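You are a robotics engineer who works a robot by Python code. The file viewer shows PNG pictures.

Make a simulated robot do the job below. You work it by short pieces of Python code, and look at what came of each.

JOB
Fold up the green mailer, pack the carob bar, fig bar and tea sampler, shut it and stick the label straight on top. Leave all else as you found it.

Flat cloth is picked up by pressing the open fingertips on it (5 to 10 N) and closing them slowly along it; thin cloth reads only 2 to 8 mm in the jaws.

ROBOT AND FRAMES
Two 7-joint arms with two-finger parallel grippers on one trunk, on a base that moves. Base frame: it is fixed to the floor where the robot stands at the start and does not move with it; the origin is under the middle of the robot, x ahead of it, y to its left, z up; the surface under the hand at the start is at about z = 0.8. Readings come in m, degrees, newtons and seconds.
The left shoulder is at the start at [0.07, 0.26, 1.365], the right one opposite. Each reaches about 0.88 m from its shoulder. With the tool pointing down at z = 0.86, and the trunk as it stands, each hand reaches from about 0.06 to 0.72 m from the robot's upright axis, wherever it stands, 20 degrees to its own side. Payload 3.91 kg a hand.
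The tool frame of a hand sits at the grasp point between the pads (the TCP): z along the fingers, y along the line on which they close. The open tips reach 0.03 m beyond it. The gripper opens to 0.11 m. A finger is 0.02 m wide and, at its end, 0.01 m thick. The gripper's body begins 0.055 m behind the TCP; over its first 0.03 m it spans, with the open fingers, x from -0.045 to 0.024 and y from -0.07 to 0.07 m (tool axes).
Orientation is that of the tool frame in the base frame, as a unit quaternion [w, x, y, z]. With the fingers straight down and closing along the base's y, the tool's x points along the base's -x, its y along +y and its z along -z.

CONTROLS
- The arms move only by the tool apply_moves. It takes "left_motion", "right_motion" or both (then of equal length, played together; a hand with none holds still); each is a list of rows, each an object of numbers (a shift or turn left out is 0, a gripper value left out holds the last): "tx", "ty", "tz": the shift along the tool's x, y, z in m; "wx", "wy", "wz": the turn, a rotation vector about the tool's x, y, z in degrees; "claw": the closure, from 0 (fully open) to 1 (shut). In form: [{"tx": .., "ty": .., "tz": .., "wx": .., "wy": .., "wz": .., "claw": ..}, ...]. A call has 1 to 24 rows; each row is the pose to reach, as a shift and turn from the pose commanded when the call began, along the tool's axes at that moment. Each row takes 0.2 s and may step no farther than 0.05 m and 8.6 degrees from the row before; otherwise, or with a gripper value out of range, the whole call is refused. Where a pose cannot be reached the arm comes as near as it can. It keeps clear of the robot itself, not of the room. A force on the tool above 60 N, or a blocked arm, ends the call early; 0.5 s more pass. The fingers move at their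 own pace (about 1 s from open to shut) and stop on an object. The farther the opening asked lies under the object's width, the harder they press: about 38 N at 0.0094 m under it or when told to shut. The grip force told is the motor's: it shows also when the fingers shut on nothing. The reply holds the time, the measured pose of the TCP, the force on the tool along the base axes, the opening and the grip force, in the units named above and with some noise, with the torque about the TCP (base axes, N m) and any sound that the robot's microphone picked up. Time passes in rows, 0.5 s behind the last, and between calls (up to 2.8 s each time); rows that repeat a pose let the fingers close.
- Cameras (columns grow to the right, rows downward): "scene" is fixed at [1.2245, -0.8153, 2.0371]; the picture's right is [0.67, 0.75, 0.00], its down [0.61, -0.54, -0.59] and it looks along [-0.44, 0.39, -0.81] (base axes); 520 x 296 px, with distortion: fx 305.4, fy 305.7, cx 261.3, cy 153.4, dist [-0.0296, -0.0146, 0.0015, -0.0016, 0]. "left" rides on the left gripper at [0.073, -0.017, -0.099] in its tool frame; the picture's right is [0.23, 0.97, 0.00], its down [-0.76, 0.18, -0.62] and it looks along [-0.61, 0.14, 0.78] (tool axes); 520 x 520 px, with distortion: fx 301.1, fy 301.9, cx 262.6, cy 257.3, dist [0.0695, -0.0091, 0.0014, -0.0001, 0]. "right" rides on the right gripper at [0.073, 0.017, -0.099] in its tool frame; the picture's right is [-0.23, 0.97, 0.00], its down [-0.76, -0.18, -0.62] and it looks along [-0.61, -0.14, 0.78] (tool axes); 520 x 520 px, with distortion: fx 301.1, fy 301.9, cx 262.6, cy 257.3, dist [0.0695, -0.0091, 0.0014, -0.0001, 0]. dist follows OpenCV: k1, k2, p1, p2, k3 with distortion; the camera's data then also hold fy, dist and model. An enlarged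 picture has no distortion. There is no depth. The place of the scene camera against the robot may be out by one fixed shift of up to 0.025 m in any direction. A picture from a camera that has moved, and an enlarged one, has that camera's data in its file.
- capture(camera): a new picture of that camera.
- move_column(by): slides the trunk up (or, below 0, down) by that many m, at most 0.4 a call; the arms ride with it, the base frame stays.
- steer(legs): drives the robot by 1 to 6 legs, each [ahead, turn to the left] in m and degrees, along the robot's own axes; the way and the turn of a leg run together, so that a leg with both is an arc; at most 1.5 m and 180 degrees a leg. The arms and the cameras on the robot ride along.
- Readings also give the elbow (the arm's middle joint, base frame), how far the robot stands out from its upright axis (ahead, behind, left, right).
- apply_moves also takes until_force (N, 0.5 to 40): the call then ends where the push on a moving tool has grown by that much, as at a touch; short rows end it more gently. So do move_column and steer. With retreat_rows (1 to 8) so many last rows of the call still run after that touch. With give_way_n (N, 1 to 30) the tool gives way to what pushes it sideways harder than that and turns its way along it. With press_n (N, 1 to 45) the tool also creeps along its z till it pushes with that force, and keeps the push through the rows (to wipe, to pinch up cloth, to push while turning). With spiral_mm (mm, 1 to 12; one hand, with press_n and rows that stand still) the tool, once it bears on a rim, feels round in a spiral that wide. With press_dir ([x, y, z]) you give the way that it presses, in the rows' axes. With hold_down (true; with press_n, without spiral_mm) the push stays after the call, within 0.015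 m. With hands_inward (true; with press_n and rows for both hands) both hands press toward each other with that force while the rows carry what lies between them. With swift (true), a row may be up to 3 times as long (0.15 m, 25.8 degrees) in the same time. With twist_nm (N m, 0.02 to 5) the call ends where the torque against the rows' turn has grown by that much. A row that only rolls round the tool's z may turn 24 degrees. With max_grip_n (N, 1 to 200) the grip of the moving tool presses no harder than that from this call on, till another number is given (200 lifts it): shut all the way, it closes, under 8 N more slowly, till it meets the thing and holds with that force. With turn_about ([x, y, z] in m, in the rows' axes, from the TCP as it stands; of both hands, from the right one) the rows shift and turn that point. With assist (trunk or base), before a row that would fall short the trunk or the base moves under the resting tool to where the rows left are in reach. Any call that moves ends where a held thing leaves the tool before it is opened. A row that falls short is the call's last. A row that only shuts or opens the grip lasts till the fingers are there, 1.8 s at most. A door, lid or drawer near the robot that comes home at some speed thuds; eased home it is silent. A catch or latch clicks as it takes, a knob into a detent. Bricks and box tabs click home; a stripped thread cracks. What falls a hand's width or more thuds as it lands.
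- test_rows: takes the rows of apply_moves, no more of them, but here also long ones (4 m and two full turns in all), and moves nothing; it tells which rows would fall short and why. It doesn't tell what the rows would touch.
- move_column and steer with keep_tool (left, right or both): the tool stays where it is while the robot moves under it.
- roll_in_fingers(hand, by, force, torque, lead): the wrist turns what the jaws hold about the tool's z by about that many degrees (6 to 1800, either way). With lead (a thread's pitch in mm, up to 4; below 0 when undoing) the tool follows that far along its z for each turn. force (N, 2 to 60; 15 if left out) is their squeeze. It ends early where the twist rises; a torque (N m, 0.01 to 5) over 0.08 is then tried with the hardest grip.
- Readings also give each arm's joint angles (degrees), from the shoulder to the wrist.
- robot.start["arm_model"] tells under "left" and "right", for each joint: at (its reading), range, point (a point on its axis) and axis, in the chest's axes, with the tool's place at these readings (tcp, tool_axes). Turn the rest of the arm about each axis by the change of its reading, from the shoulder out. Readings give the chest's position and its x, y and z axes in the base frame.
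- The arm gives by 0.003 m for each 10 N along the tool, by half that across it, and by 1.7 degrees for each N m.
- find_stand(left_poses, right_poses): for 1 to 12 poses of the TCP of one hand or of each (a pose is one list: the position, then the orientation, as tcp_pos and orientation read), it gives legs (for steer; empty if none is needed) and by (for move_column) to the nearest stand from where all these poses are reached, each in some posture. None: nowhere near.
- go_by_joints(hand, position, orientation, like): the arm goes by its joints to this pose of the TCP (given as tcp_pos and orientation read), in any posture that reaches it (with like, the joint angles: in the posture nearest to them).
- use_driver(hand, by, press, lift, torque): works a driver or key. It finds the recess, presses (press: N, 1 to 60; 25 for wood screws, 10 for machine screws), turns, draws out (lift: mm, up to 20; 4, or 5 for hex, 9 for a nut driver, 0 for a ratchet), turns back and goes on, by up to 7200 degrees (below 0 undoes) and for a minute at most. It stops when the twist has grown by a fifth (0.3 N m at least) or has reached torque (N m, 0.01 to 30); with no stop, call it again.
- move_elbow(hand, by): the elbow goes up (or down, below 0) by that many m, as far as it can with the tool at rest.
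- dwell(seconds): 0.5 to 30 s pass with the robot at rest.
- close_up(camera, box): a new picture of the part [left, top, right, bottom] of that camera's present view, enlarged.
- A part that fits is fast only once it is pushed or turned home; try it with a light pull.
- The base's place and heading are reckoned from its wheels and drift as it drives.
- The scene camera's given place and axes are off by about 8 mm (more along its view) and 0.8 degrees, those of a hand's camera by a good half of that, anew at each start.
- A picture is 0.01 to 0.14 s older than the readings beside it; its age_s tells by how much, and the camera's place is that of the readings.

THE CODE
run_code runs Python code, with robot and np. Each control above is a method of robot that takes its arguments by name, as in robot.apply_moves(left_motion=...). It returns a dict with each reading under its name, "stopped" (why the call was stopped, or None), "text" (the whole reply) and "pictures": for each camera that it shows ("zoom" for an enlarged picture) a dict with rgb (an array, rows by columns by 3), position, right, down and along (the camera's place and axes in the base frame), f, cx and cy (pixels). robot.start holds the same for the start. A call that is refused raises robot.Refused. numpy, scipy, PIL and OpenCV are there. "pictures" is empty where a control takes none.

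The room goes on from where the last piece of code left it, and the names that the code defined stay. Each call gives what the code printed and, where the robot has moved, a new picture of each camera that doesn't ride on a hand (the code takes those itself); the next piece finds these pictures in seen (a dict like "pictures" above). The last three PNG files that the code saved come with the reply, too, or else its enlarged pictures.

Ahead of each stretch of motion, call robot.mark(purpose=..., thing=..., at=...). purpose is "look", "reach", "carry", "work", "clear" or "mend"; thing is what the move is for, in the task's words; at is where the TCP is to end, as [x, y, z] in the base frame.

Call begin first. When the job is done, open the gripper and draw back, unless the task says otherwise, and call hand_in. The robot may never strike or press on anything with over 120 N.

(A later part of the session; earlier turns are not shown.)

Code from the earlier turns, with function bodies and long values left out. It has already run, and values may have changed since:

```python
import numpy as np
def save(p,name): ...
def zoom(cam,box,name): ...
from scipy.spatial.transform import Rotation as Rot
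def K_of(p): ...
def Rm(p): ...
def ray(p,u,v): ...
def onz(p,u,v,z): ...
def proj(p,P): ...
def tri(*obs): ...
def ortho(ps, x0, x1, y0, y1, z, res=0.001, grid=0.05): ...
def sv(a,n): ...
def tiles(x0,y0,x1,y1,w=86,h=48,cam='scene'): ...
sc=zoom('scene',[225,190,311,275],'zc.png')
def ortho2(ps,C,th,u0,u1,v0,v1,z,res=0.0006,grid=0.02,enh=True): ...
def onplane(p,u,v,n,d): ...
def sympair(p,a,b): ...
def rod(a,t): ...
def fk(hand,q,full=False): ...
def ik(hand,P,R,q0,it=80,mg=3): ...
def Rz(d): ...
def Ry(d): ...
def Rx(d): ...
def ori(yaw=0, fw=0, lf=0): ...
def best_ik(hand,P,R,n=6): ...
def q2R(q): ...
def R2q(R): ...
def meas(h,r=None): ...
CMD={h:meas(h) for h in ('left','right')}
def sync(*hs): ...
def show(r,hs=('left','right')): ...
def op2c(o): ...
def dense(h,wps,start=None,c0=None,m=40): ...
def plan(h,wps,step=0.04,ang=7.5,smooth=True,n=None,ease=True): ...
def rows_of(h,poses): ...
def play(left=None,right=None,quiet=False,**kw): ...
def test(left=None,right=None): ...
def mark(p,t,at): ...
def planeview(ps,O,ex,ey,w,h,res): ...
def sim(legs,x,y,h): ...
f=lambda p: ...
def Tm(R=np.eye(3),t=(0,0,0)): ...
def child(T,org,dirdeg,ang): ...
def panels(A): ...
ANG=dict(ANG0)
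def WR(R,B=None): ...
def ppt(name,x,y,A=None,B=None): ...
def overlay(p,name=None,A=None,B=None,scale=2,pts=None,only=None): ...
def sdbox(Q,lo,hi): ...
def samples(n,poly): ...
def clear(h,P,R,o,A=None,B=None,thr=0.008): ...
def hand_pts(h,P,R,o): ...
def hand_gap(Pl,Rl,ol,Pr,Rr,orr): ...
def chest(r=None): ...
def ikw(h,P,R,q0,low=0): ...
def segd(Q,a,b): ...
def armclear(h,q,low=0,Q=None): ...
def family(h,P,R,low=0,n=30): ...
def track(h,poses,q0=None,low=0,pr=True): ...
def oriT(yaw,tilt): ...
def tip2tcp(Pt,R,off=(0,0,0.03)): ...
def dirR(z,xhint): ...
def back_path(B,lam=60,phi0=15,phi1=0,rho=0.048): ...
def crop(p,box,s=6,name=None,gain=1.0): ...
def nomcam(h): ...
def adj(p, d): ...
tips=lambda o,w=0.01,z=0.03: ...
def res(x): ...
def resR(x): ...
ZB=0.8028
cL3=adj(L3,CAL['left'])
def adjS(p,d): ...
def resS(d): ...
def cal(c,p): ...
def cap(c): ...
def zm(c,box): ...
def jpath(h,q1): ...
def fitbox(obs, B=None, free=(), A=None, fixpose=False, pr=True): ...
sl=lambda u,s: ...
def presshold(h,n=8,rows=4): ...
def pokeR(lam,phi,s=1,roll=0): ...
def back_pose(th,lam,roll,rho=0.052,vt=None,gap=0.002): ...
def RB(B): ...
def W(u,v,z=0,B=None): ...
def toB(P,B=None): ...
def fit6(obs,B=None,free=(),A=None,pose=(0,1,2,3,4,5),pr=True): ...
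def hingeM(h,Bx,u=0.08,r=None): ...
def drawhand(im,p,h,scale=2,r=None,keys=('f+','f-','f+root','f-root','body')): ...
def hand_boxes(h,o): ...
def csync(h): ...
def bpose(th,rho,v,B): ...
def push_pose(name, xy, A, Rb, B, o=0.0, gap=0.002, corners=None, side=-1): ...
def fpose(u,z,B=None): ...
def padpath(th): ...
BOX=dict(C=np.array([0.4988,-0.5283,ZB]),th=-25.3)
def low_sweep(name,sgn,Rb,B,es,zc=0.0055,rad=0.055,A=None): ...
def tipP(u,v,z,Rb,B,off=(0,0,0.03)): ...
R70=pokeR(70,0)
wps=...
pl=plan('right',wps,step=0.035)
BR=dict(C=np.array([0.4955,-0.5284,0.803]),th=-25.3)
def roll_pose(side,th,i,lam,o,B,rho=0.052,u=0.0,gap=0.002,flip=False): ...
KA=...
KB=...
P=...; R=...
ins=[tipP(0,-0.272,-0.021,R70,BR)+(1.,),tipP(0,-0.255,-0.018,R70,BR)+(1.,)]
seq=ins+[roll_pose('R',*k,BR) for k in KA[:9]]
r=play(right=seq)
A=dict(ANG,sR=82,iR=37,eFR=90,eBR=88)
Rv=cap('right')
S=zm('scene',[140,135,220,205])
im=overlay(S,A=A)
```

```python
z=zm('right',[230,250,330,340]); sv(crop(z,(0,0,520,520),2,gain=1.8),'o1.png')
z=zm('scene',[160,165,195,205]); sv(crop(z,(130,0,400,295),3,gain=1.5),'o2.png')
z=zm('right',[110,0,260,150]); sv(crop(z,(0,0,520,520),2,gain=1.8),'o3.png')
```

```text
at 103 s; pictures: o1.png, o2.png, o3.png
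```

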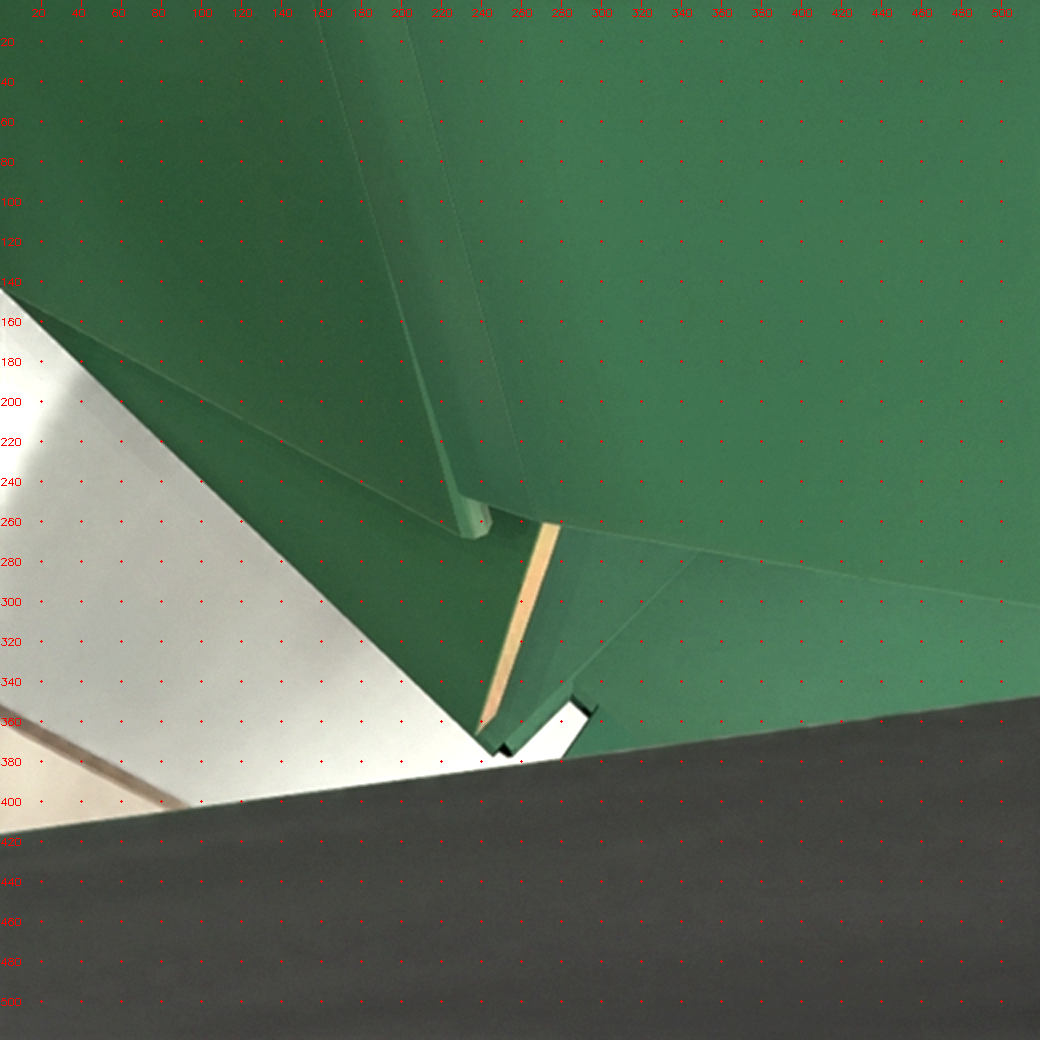

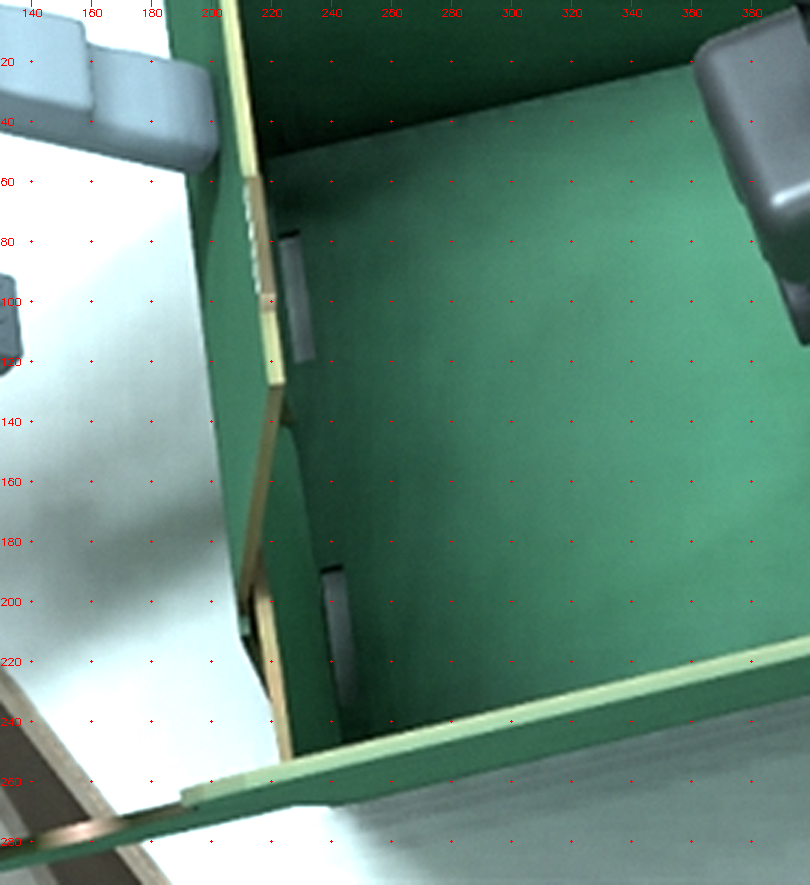

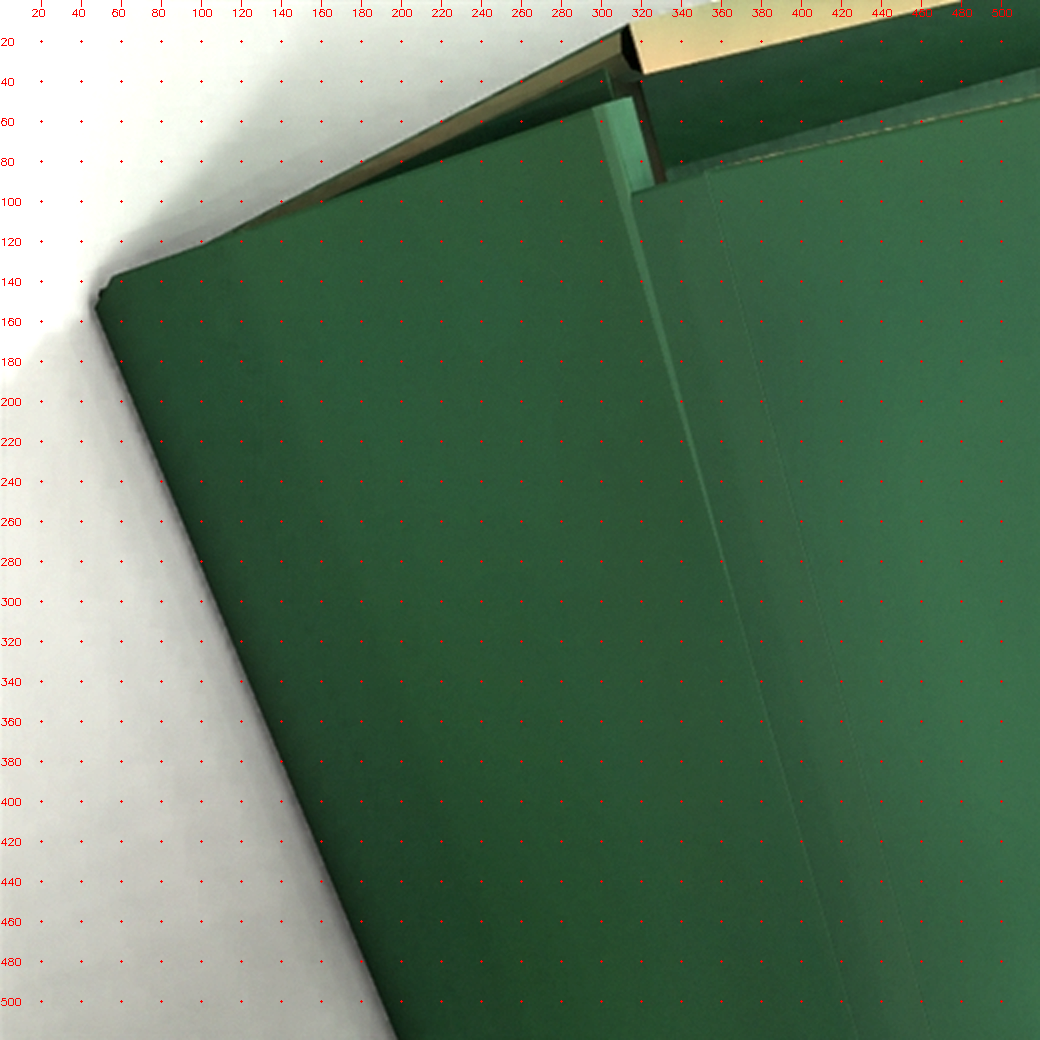

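```python
seq=[roll_pose('R',*k,BR) for k in KA[9:]+KB[:2]]
mark('work','green mailer',seq[-1][0])
r=play(right=seq,until_force=12); show(r,['left'])
A=dict(ANG,sR=90,iR=113,eFR=90,eBR=92,B=72)
Rv=cap('right'); overlay(Rv,'o1.png',A=A,B=BR); S=zm('scene',[140,135,220,205]); im=overlay(S,A=A); sv(drawhand(im,S,'right',keys=('f+','f-')),'o2.png')
z=zm('scene',[160,165,205,205]); sv(crop(z,(100,0,420,295),3,gain=1.5),'o3.png')
```

```text
t 105.4 stopped: stopped in row 5 (right hand): the force on the tool changed by as much as was asked; the commanded pose now lies on the row's line, as far along as the tool got
  right [ 0.4451 -0.6338  0.9075] F [0.0, -2.9, 2.1] T [0.06, -0.05, -0.08] open 0.0729 grip 0.1 q [ 76  40 -86 101 -63   1 152] elb [ 0.19 -0.87  1.17]
  >> right joints allow a turn about the tool's z of: [20.0, -340.0] | stopped in row 5 (right hand): the force on the tool changed by as much as was asked; the commanded pose now lies on the row's line, as far along as the tool got
t 105.4 stopped: stopped in row 5 (right hand): the force on the tool changed by as much as was asked; the commanded pose now lies on the row's line, as far along as the tool got
  left [ 0.5329 -0.5002  0.833 ] F [7.6, 1.8, 28.8] T [-0.06, -0.24, 0.23] open 0.0702 grip 0.0 q [  95  -14 -139   69  -43   21 -172] elb [ 0.49 -0.31  1.24]
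  >> right joints allow a turn about the tool's z of: [20.0, -340.0] | stopped in row 5 (right hand): the force on the tool changed by as much as was asked; the commanded pose now lies on the row's line, as far along as the tool got
at 106 s; pictures: scene, o1.png, o2.png, o3.png
```

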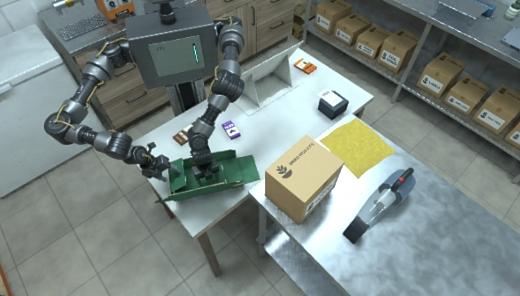

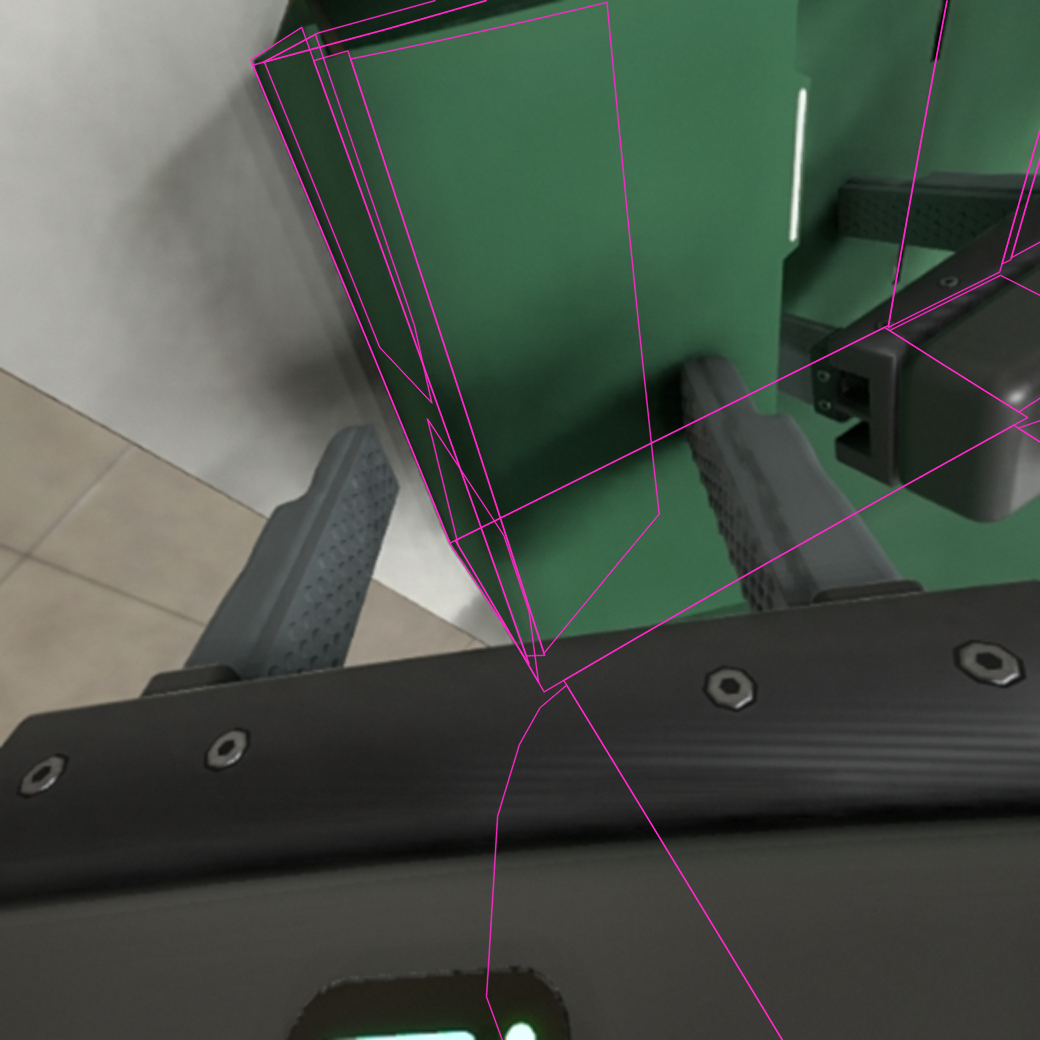

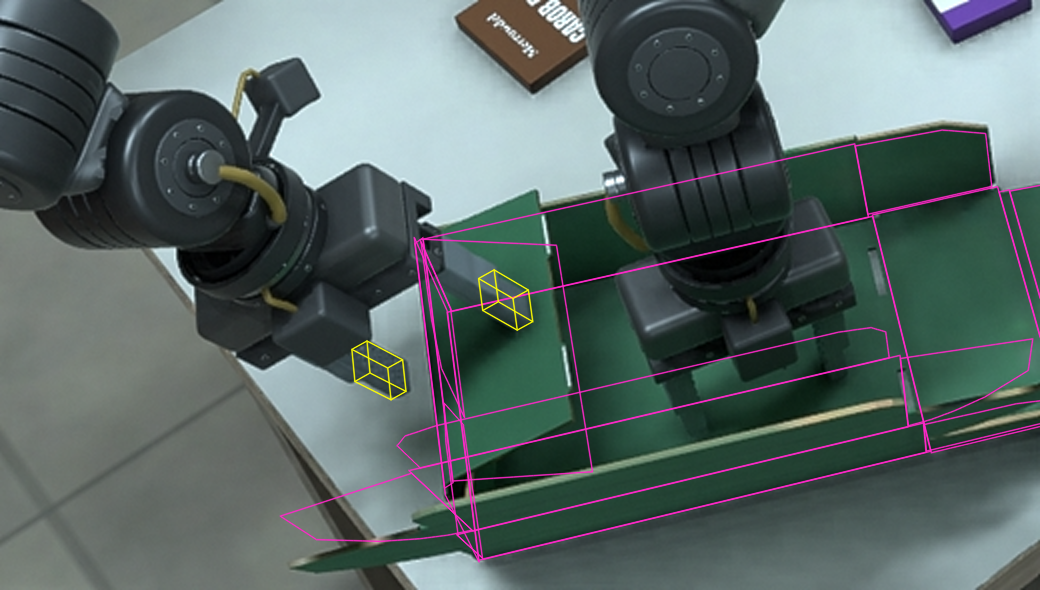

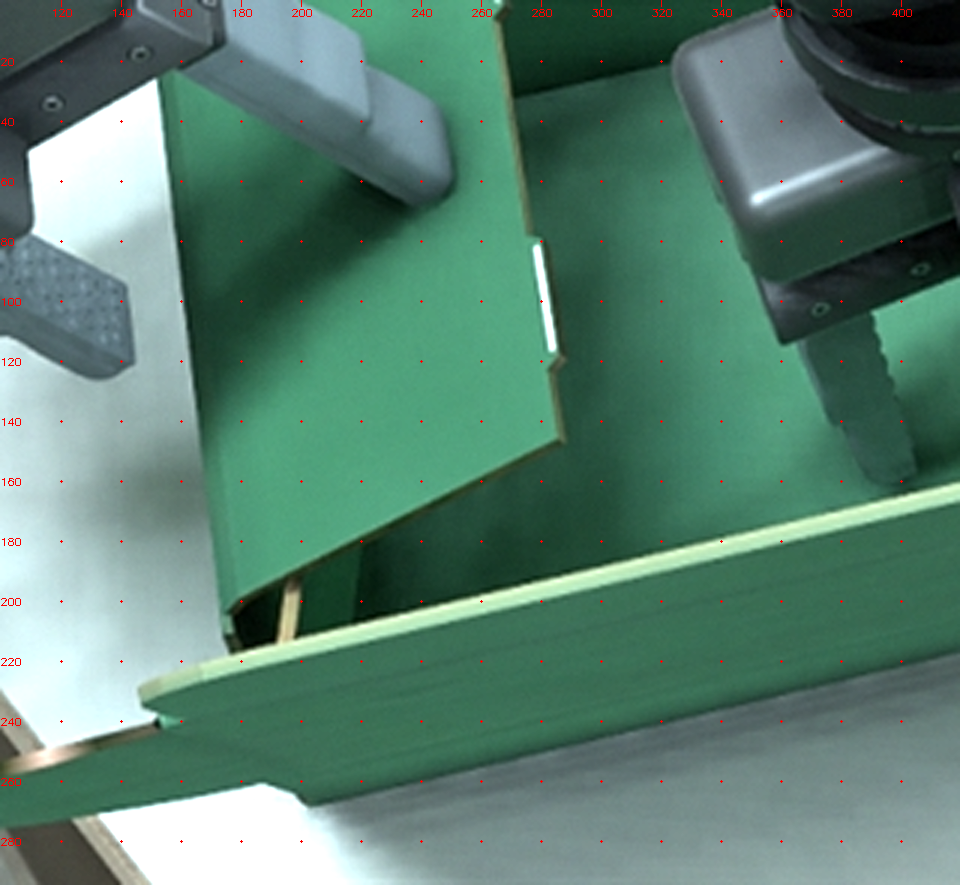

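```python
sync('right')
back=[roll_pose('R',*k,BR) for k in ((89,50,36,0.072),(86,32,42,0.066),(78,25,46,0.052),(68,22,50,0.035),(58,18,52,0.02),(48,15,52,0.02))]
P,R,c=back[-1]; print(toB(P+R[:,2]*0.03,BR))
def ear_pose(Bang,e,B,dz=0.0,x=0.054,y=0.018,lean=17):
    T=panels(dict(ANG,B=Bang,eBR=e))['eBR'][0]; ex,ey=T[:3,0],T[:3,1]; l=np.radians(lean)
    z=-(ey*np.cos(l)+ex*np.sin(l)); Rb=dirR(z,ex); tip=(T@np.array([x,y,0,1]))[:3]-z*dz
    return W(*(tip-z*0.03),B=B),RB(B)@Rb
Pe,Re=ear_pose(63,82,BR); Pa,Ra=ear_pose(63,82,BR,0.075); print(toB(Pe,BR),toB(Pa,BR),Rz(25.3)@Re)
r=None
mark('mend','green mailer',Pa)
test(right=back)
r=play(right=back)
wps=[(P+RB(BR)@np.array([0,-0.012,0.03]),RB(BR)@pokeR(42,0),op2c(0.025)),(W(0.02,-0.19,0.195,BR),RB(BR)@pokeR(20,0),op2c(0.035)),(Pa+[0,0,0.01],Ra,op2c(0.04))]
pl=plan('right',wps,step=0.03); test(right=pl+[(Pe,Re,op2c(0.04))]+[ear_pose(88,88,BR)+(1.,)])
S=zm('scene',[140,135,220,205]); A=dict(ANG,sR=45,iR=12,eBR=85,B=63); im=overlay(S,A=A); sv(drawhand(im,S,'right',keys=('f+','f-')),'o2.png')
```

```text
[ 0.     -0.2109  0.0912]
[ 0.0458 -0.1277  0.0698] [ 0.059  -0.1308  0.1436] [[-0.9765 -0.124  -0.1762]
 [-0.1331  0.9903  0.0407]
 [ 0.1694  0.0632 -0.9835]]
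TEST 6 rows: every row is in reach
Traceback (most recent call last):
  File "code79", line 13, in <module>
    r=play(right=back)
  File "code14", line 56, in play
    r=robot.apply_moves(**args,**kw); ST['last']=r
Refused: row 1 steps farther than a row can; nothing moved
at 106 s; pictures: scene
```

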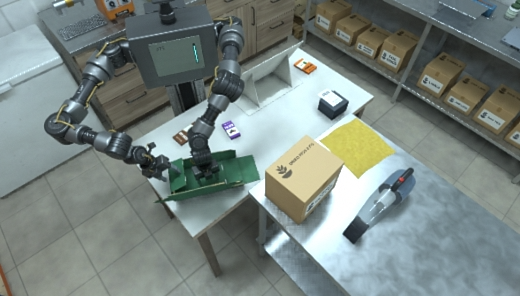

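```python
pl=plan('right',back,step=0.022); P,R,c=back[-1]
mark('mend','green mailer',P)
r=play(right=pl)
wps=[(P+RB(BR)@np.array([0,-0.012,0.03]),RB(BR)@pokeR(42,0),op2c(0.025)),(W(0.02,-0.19,0.195,BR),RB(BR)@pokeR(20,0),op2c(0.035)),(Pa+[0,0,0.01],Ra,op2c(0.04))]
pl=plan('right',wps,step=0.03); test(right=pl+[(Pe,Re,op2c(0.04))]+[ear_pose(88,88,BR)+(1.,)])
S=zm('scene',[140,135,220,205]); A=dict(ANG,sR=48,iR=15,eBR=85,B=63); im=overlay(S,A=A); sv(drawhand(im,S,'right',keys=('f+','f-')),'o2.png')
Rv=cap('right'); overlay(Rv,'o1.png',A=A,B=BR)
```

```text
!! off by right [-0.0021 -0.0006 -0.0026]
t 107.8 stopped: None
  right [ 0.3932 -0.741   0.91  ] F [0.4, -0.2, 0.8] T [-0.01, 0.04, 0.01] open 0.0201 grip 0.1 q [ 64  58 -80  91 -49  31 127] elb [ 0.07 -0.91  1.14]
  >> right joints allow a turn about the tool's z of: [50.0, -320.0]
TEST 11 rows: every row is in reach
at 108 s; pictures: scene, o2.png, o1.png
```

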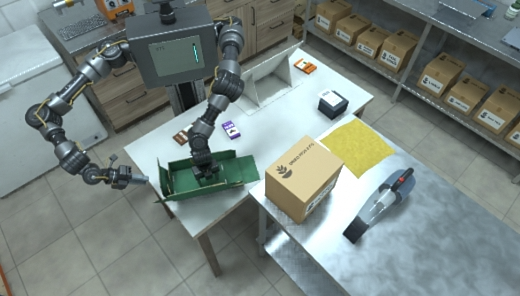

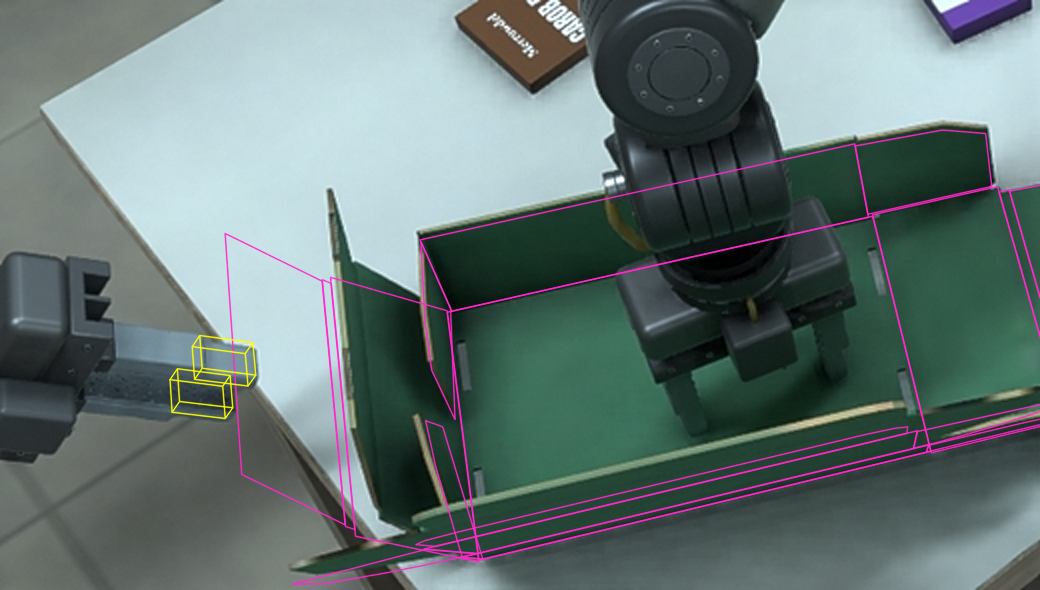

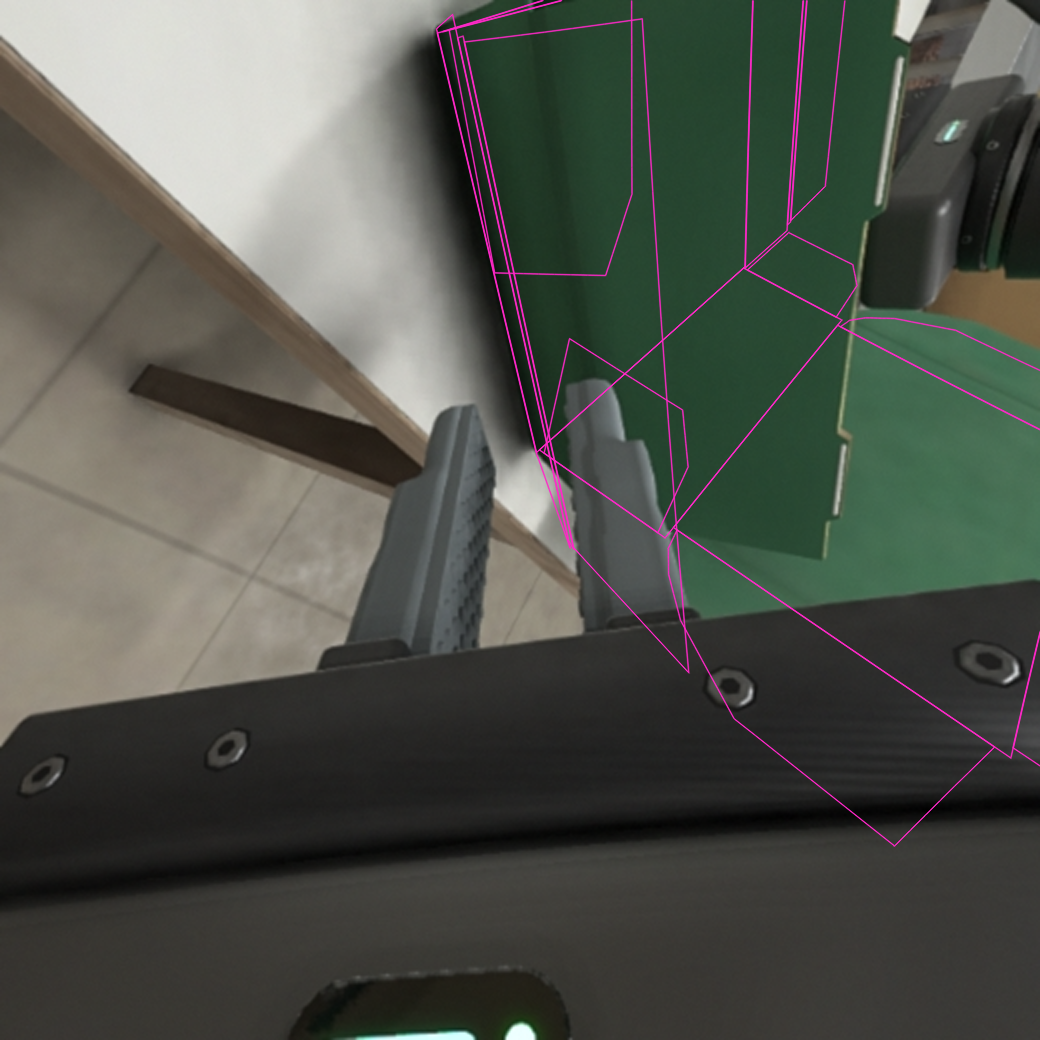

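```python
ANG.update(sR=56,iR=45,B=66,eBR=80,eFR=86,F=89)
STEEL=np.array([(x,y,z) for x in (0.727,0.74,0.76,0.78) for y in np.arange(-0.416,0.1,0.01) for z in (0.845,0.86,0.877)]+[(0.79,y,z) for y in np.arange(-0.385,-0.1,0.015) for z in np.arange(0.88,1.08,0.015)]+[(x,-0.416,z) for x in np.arange(0.727,0.9,0.01) for z in (0.85,0.877)])
FIG=np.array([(x,y,0.82) for x in np.linspace(0.308,0.425,8) for y in (-0.275+0.02*(0.425-x)/0.117,-0.222+0.02*(0.425-x)/0.117)])
def envclear(h,P,R,o,Q=None):
    Q=((STEEL if Q is None else Q)-P)@R; d={k:sdbox(Q,*b).min() for k,b in hand_boxes(h,o).items()}; k=min(d,key=d.get); return '%s %.0f'%(k,d[k]*1000)
def rows_of(h,poses):
    P0,R0_=CMD[h]; rows=[]
    for P,R,c in poses:
        t=R0_.T@(P-P0); w=np.degrees(Rot.from_matrix(R0_.T@R).as_rotvec())
        row=dict(tx=float(t[0]),ty=float(t[1]),tz=float(t[2]),wx=float(w[0]),wy=float(w[1]),wz=float(w[2]))
        if c is not None: row['claw']=float(np.clip(c,0,1))
        rows.append(row)
    return rows
Rbe=ori(-90,0,-32)
Pe,Re=tipP(0.081,0.153,0.007,Rbe,BOX)
print(clear('left',Pe,Re,0.075,dict(ANG,B=66)),clear('left',Pe,Re,0.002,dict(ANG,B=89)),envclear('left',Pe,Re,0.075))
family('left',Pe,Re,0,25)
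for nm,(P,R) in (('front ear',tipP(-0.10,0.172,0.012,ori(-80,19,-24),BOX)),('lift',tipP(0,0.235,0.0,ori(0),BOX)),('roll top',roll_pose('L',89,64,32,0.07,BOX)[:2]),('roll end',roll_pose('L',89,169,0,0.02,BOX)[:2])):
    print(nm); family('left',P,R,0,20)
```

```text
['f-/sL 2'] ['f+/eBL 1', 'f+root/eBL 1', 'f-/eBL 0', 'f-root/eBL 1', 'bump/wL 6', 'f+/sL 2', 'f-/sL 2'] house 9
    [  39  -20   25   69    5 -108 -105] [ 0.38 -0.27  0.97] clr 0.010
    [  49  -18   55   52  -74 -111  -45] [ 0.43 -0.26  1.01] clr 0.019
    [ 60  15 -50  48 -81 -11  15] [ 0.53 -0.13  1.07] clr 0.003
    [ 70  20 -83  57 -63  12  32] [ 0.55 -0.11  1.11] clr 0.023
    [  84   19 -120   67  -32   27   56] [ 0.57 -0.11  1.18] clr 0.025
    [ 88 -13 143  55  68   7 130] [ 0.51 -0.27  1.2 ] clr 0.016
front ear
    [   2   -7  -13  124   45 -109 -111] [ 0.22 -0.13  0.86] clr -0.042
    [   0  -19    1  124   22 -108 -106] [ 0.18 -0.19  0.88] clr 0.011
    [ 35  34 -48 122 -81 -41  64] [0.46 0.04 0.98] clr -0.010
    [  70   41 -103  124  -42  -36   70] [0.55 0.03 1.13] clr 0.067
lift
    [ 75  23 -92  83 -81 -13 147] [ 0.56 -0.09  1.14] clr 0.074
roll top
    [ 63  24 -60  89 -80  -7 142] [ 0.54 -0.07  1.09] clr 0.052
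    [ 78  28 -89  93 -58   5 151] [ 0.57 -0.06  1.16] clr 0.081
roll end
    [ 80   7 -97  77 -80  -8 158] [ 0.55 -0.2   1.17] clr 0.081
at 108 s; pictures: none, as the robot has not moved
```

```python
print(tri((cL3,263,264),(cal('scene',sc),191,3)),tri((cL3,289,290),(cal('scene',sc),248,18)))
B2=dict(C=np.array([0.456,-0.517,ZB]),th=-21.5)
sync('left'); P,R=CMD['left']; Pb=toB(P); Rb_=Rz(-BOX['th'])@R
poses=[]
for t in (0,0.04,0.12,0.23,0.35,0.47,0.59,0.71,0.83,0.93,1,1):
    Bt=dict(C=BOX['C']+(B2['C']-BOX['C'])*t,th=BOX['th']+(B2['th']-BOX['th'])*t)
    poses.append((W(*Pb,B=Bt),WR(Rb_,Bt),None))
mark('work','green mailer',poses[-1][0])
r=play(left=poses,press_n=14,press_dir=(R.T@np.array([0,0,-1.])).tolist())
L=cap('left'); S=zm('scene',[135,125,265,220]); overlay(S,'o1.png',B=B2); overlay(L,'o2.png',B=B2)
```

```text
(array([ 0.7248, -0.4165,  0.8776]), [0.0007341980283412349, 0.0007341980283413656]) (array([ 0.7877, -0.3798,  0.8818]), [0.0004794471272785141, 0.0004794471272787141])
t 110.6 stopped: None
  left [ 0.4851 -0.4856  0.8327] F [4.1, -1.5, 13.5] T [-0.01, -0.24, -0.07] open 0.0703 grip 0.0 q [  96  -13 -135   81  -45   13 -163] elb [ 0.49 -0.3   1.25]
  >> left joints allow a turn about the tool's z of: [10.0, -350.0]
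at 111 s; pictures: scene, o1.png, o2.png
```

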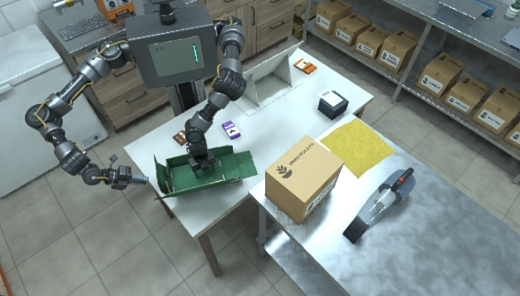

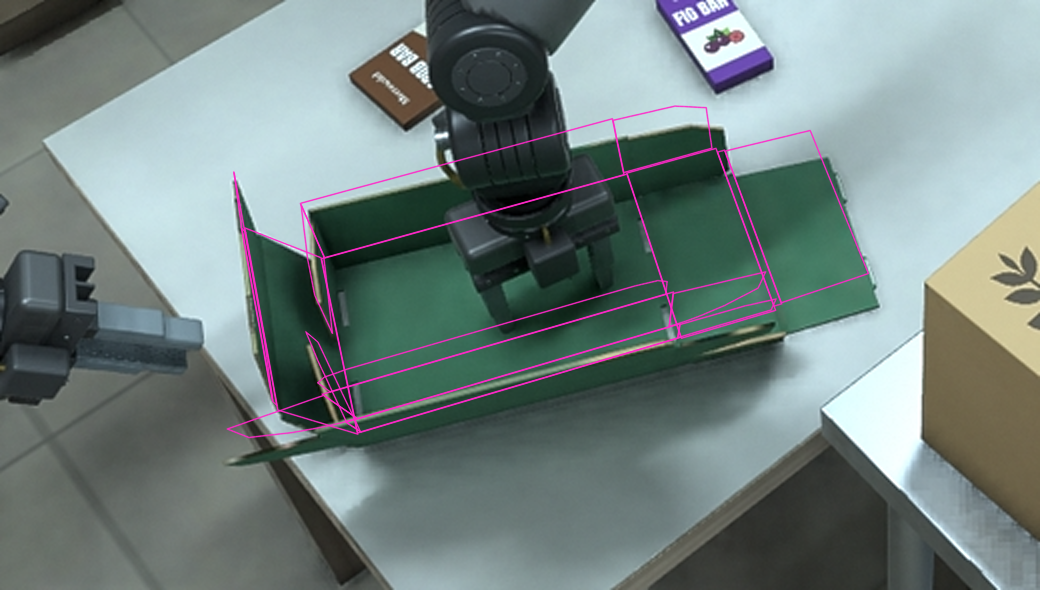

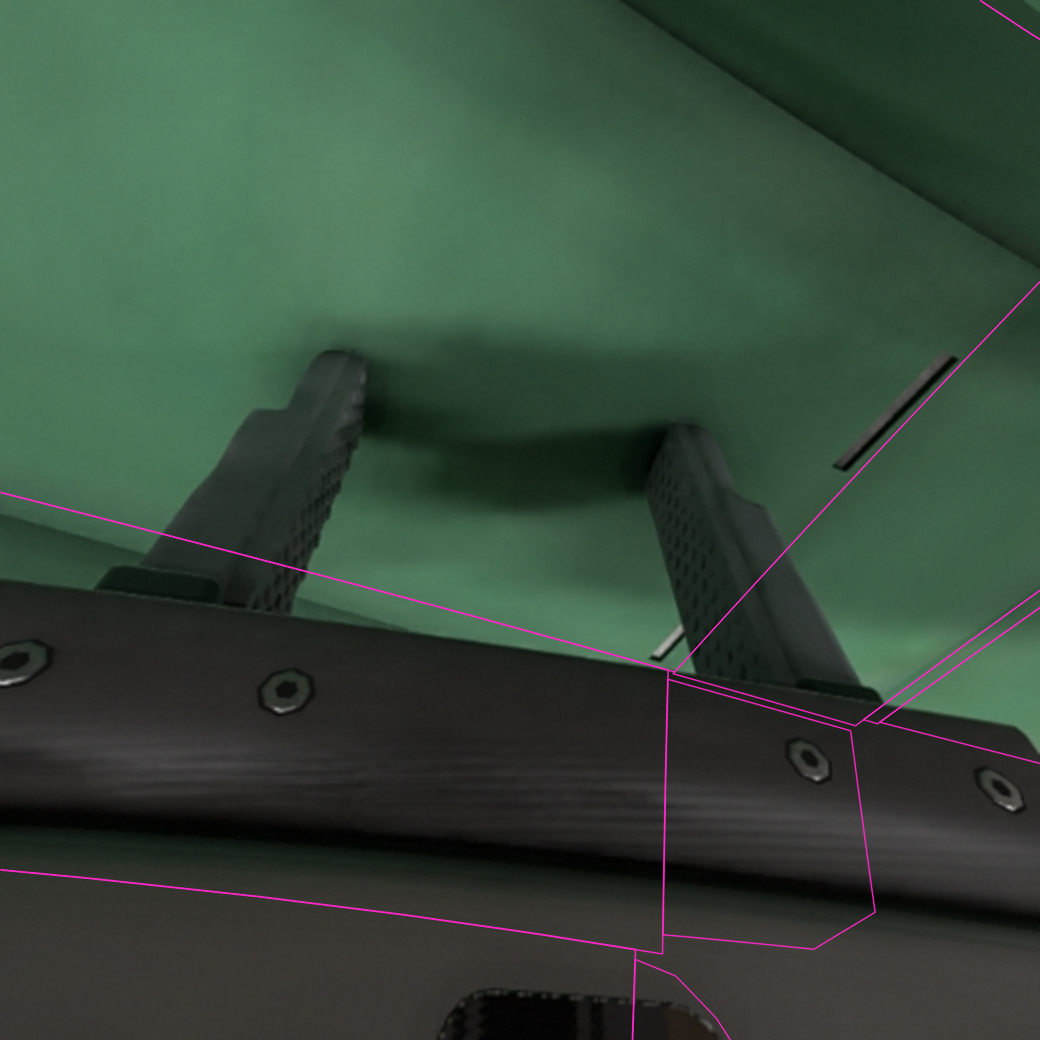

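```python
def h2(uv): return ((uv[0]+0.5)/2-0.5,(uv[1]+0.5)/2-0.5)
ob=[(S,'base',sl(-0.058,-1),h2((342,290))),(S,'base',sl(-0.026,-1),h2((346.5,326))),(S,'base',sl(-0.058,1),h2((642,220))),(S,'base',sl(-0.026,1),h2((650,253))),(S,'base',sl(0.026,1),h2((665,306))),
(S,'iL',(0.071,0.073),h2((826,158))),(S,'iL',(0.071,-0.073),h2((879,307))),(S,'eFL',(0.073,0.055),h2((724,129))),(S,'F',(0.072,0.119),h2((309,210))),(S,'wR',(0.063,0.125),h2((225,463))),(S,'wL',(0.063,-0.125),h2((776,322))),(S,'eBL',(0.073,-0.055),h2((784,336))),
(L,'base',sl(-0.058,1),h2((952,357))),(L,'base',sl(-0.026,1),h2((840,468))),(L,'base',sl(0.058,1),h2((656,659)))]
BOX,ANG=fit6(ob,B=B2,free=('B','F'),pose=(0,1,3))
Pe,Re=tipP(0.081,0.153,0.007,Rbe,BOX); print(envclear('left',Pe,Re,0.075))
csync('left'); P,R=CMD['left']; print(toB(P))
w1=[(P+[0,0,0.045],R,None),(W(-0.02,0.07,0.135),WR(ori(50)),op2c(0.07)),(W(-0.02,0.12,0.15),WR(ori(140)),None)]
pl1=plan('left',w1,step=0.03,ang=8.2,ease=False)
sav=CMD['left']; CMD['left']=(pl1[-1][0],pl1[-1][1])
w2=[(W(0.01,0.17,0.15),WR(ori(215,0,-8)),None),(W(0.06,0.215,0.135),WR(ori(262,0,-26)),op2c(0.078)),(Pe-Re[:,2]*0.085,Re,op2c(0.078))]
pl2=plan('left',w2,step=0.03,ang=8.2,ease=False); CMD['left']=sav
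for P_,R_,c in pl1+pl2: print(toB(P_),clear('left',P_,R_,0.078,thr=0.012),envclear('left',P_,R_,0.078))
track('left',pl1+pl2+[(Pe,Re)]); test(left=pl1)
```

```text
box [ 0.4721 -0.5224  0.8028] th -24.0 pitch 0.0 roll 0.0 {'B': 62.3, 'F': 87.3} res [-1.1  0.2 -0.7 -0.6 -1.7 -1.2 -1.3 -1.5 -1.5 -0.8 -0.4 -1.  -1.  -1.4 -2.2 -0.2 -0.3  0.7 -0.8  0.6 -2.1  0.6 -0.9 -1.6  1.   1.6  1.5  2.1  0.1
  3.4]
house 36
[-0.0037  0.0389  0.0258]
[-0.0037  0.0389  0.057 ] [] bump 208
[-0.004   0.0394  0.0789] [] bump 213
[-0.0064  0.0439  0.097 ] [] bump 219
[-0.0105  0.0514  0.1128] [] bump 226
[-0.015   0.0599  0.1253] [] bump 231
[-0.0188  0.0675  0.1332] [] bump 232
[-0.0211  0.0727  0.1364] [] f- 225
[-0.0229  0.0776  0.1388] [] f- 217
[-0.0244  0.0825  0.141 ] [] f- 210
[-0.0255  0.0874  0.1429] [] f- 204
[-0.0262  0.0922  0.1446] [] f- 199
[-0.0265  0.0968  0.146 ] [] f- 196
[-0.0264  0.1013  0.1473] [] f- 193
[-0.026   0.1056  0.1483] [] f- 191
[-0.0251  0.1097  0.149 ] [] f- 189
[-0.0238  0.1135  0.1496] [] f- 186
[-0.0221  0.1169  0.1499] [] f- 184
[-0.02  0.12  0.15] [] f- 182
[-0.0193  0.1243  0.15  ] [] f- 182
[-0.0178  0.129   0.15  ] [] f- 182
[-0.0156  0.1339  0.15  ] [] cam 180
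[-0.0128  0.1391  0.15  ] [] cam 167
[-0.0095  0.1444  0.15  ] [] cam 158
[-0.0057  0.15    0.15  ] [] cam 151
[-0.0015  0.1557  0.15  ] [] cam 147
[0.0031 0.1615 0.15  ] [] cam 144
[0.0078 0.1674 0.15  ] [] cam 139
[0.0129 0.1735 0.1499] [] cam 131
[0.0187 0.1806 0.1492] [] cam 123
[0.0254 0.1884 0.1479] [] cam 116
[0.0332 0.1964 0.1457] [] cam 110
[0.042  0.204  0.1426] [] f+ 106
[0.0519 0.2108 0.1386] [] f+ 90
[0.0635 0.2158 0.1318] [] f+ 74
[0.081  0.2139 0.1045] [] f+root 47
   end q [ 74  26 -96  74 -50  12  47] err 0.0003 clr 0.045 elb [ 0.56 -0.07  1.14]
TEST 18 rows: every row is in reach
at 111 s; pictures: scene
```

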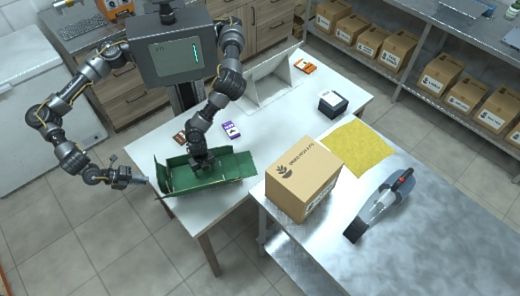

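```python
mark('reach','green mailer',Pe)
r=play(left=pl1,quiet=True); print(r['stopped'],r['left_joint angles'])
r=play(left=pl2)
L=cap('left'); S=zm('scene',[135,110,275,220]); overlay(S,'o1.png'); im=overlay(L); sv(drawhand(im,L,'left',keys=('f+','f-')),'o2.png')
```

```text
None [101.5, 8.0, -111.6, 102.0, -68.1, 7.5, -38.1]
  !! off by left [ 0.0014 -0.0021 -0.0019]
t 118.8 stopped: None
  left [ 0.6345 -0.362   0.9054] F [-0.7, 0.6, 0.9] T [0.0, -0.04, 0.02] open 0.0775 grip 0.1 q [ 81  32 -95  81 -56  16  49] elb [ 0.57 -0.03  1.18]
  >> left joints allow a turn about the tool's z of: [240.0, -130.0]
at 119 s; pictures: scene, o1.png, o2.png
```

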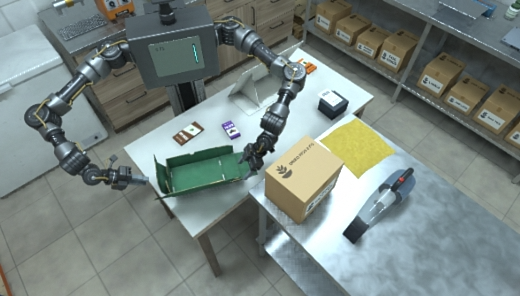

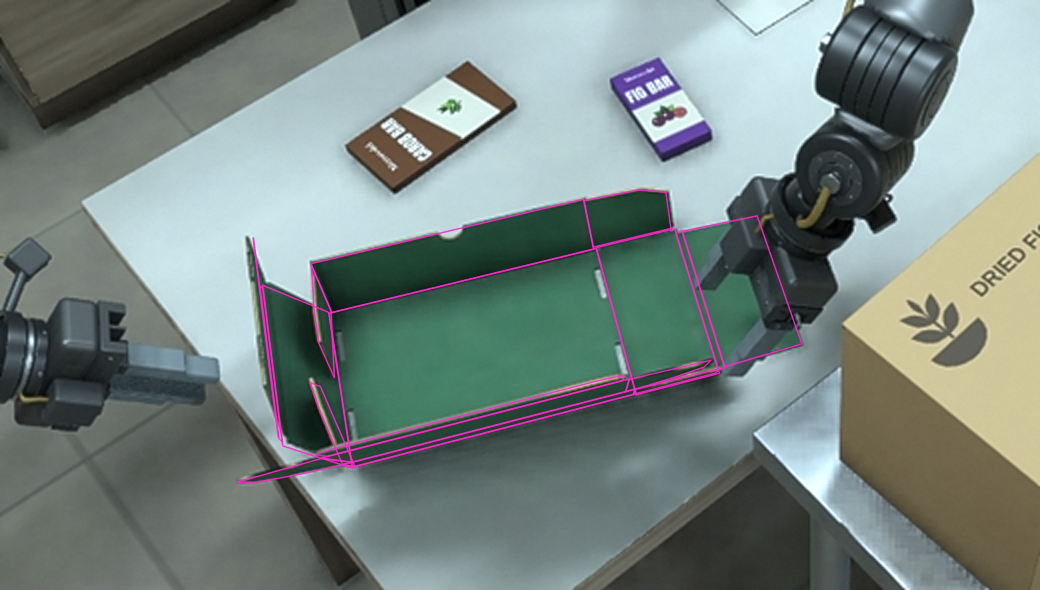

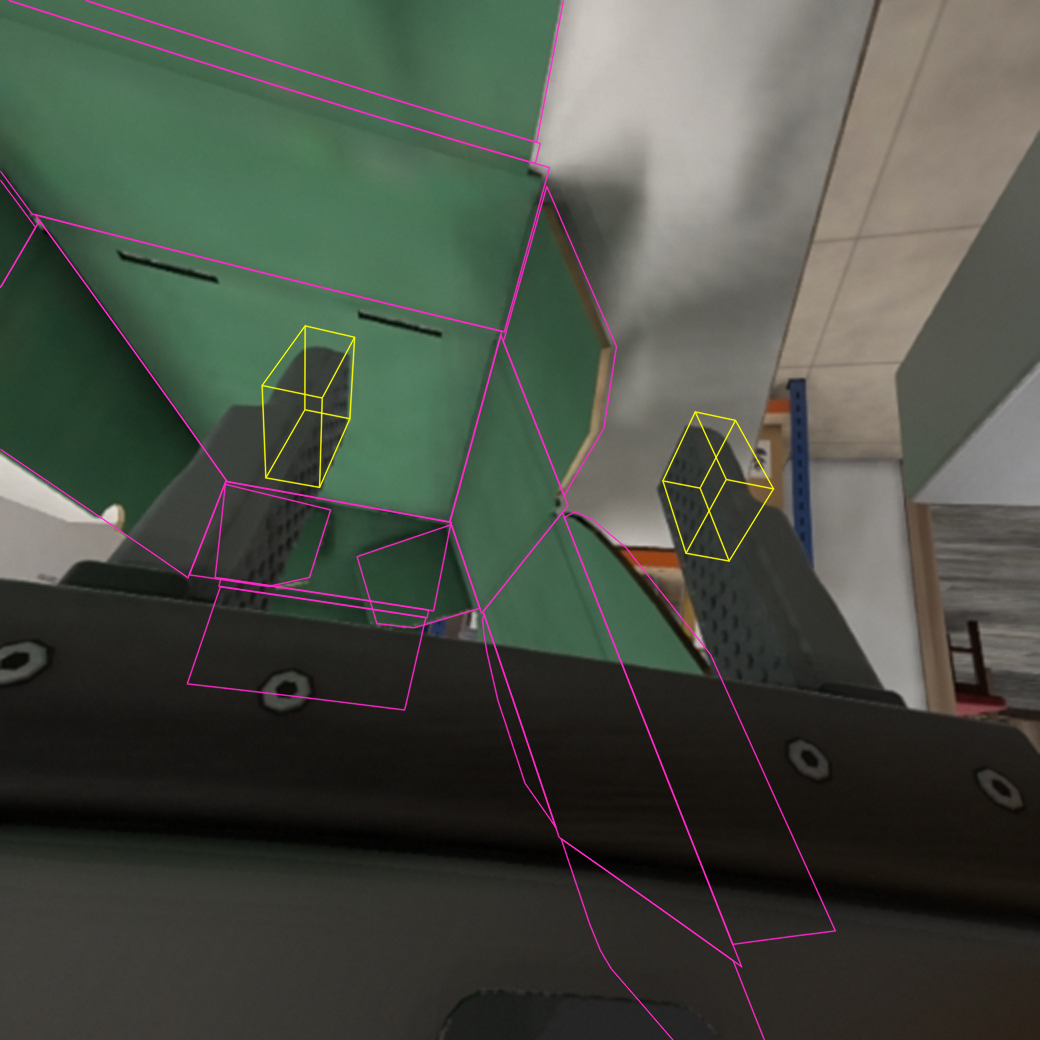

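```python
rr=robot.capture(camera='left'); print([k for k in rr if k!='pictures'])
rr=robot.dwell(seconds=0.5) if False else None
P,R=CMD['left']
pl=plan('left',[(Pe+[0,0,0.004],Re,op2c(0.074))],step=0.022)
r=play(left=pl); L=cap('left'); im=overlay(L); sv(drawhand(im,L,'left',keys=('f+','f-')),'o2.png')
P,R=meas('left'); print(toB(P+R[:,2]*0.03))
```

```text
['stopped', 'text', 'taken']
t 120.1 stopped: None
  left [ 0.6129 -0.4009  0.8372] F [-0.1, -1.1, -0.2] T [0.01, 0.0, 0.01] open 0.0749 grip 0.0 q [ 74  26 -96  75 -51  12  47] elb [ 0.56 -0.07  1.14]
  >> left joints allow a turn about the tool's z of: [250.0, -140.0]
[0.0789 0.1523 0.009 ]
at 120 s; pictures: scene, o2.png
```

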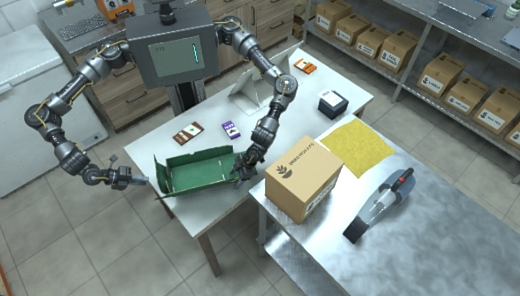

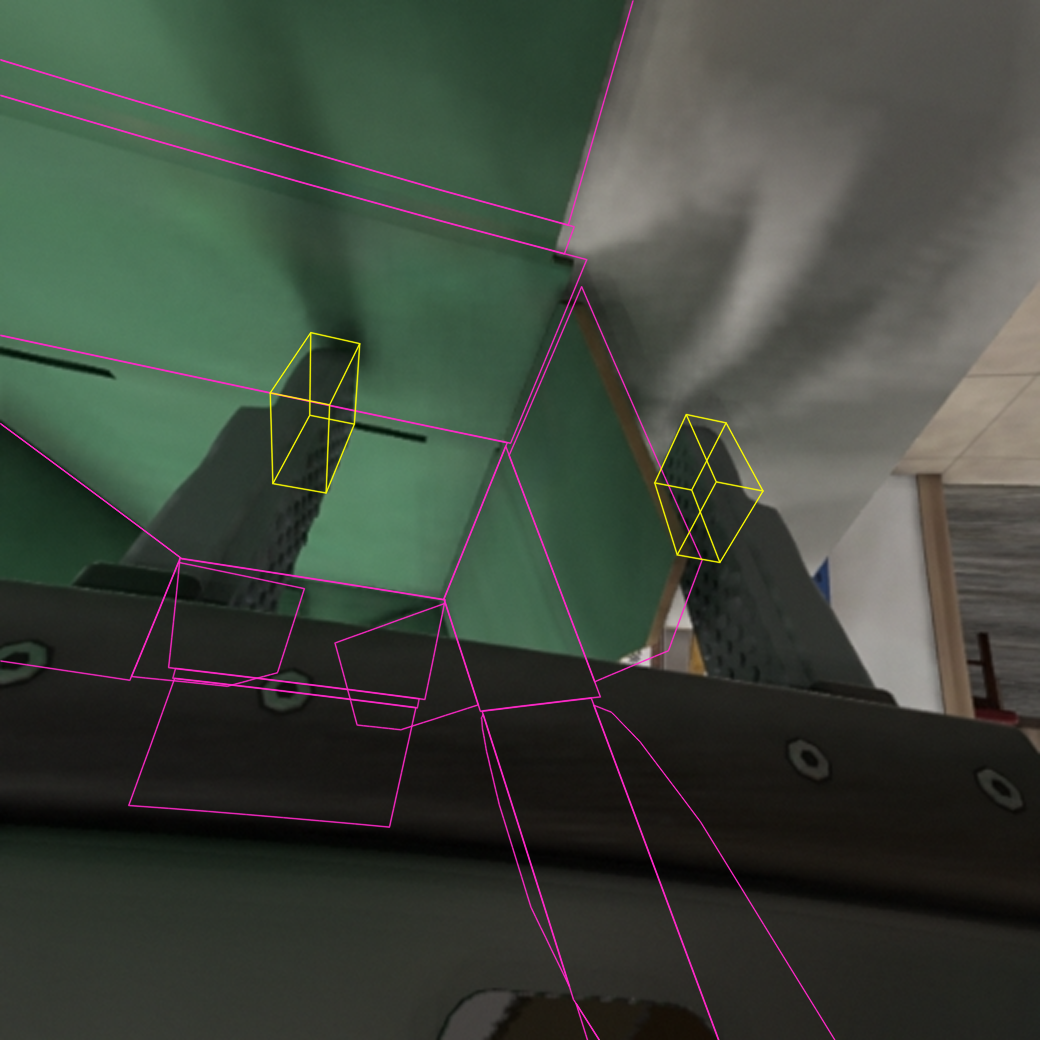

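```python
P,R=CMD['left']; U=RB(BOX)[:,0]
seq=[(P+U*du+[0,0,-0.001],R,op2c(o)) for du,o in ((0.005,0.062),(0.010,0.048),(0.013,0.036),(0.013,0.028),(0.010,0.021),(0.007,0.014),(0.004,0.008),(0.001,0.002),(0.0,0.0),(0.0,0.0))]
mark('work','green mailer',P)
r=play(left=seq)
L=cap('left'); S=zm('scene',[135,110,275,220]); A=dict(ANG,B=89); overlay(S,'o1.png',A=A); overlay(L,'o2.png',A=A); Rv=cap('right'); overlay(Rv,'o3.png',A=A)
```

```text
t 123.1 stopped: None
  left [ 0.6132 -0.4014  0.8379] F [-0.1, -0.8, 0.4] T [0.1, 0.09, 0.03] open 0.002 grip 26.4 q [ 74  25 -96  74 -52  12  47] elb [ 0.56 -0.07  1.14]
  >> left joints allow a turn about the tool's z of: [250.0, -140.0]
at 123 s; pictures: scene, o1.png, o2.png, o3.png
```

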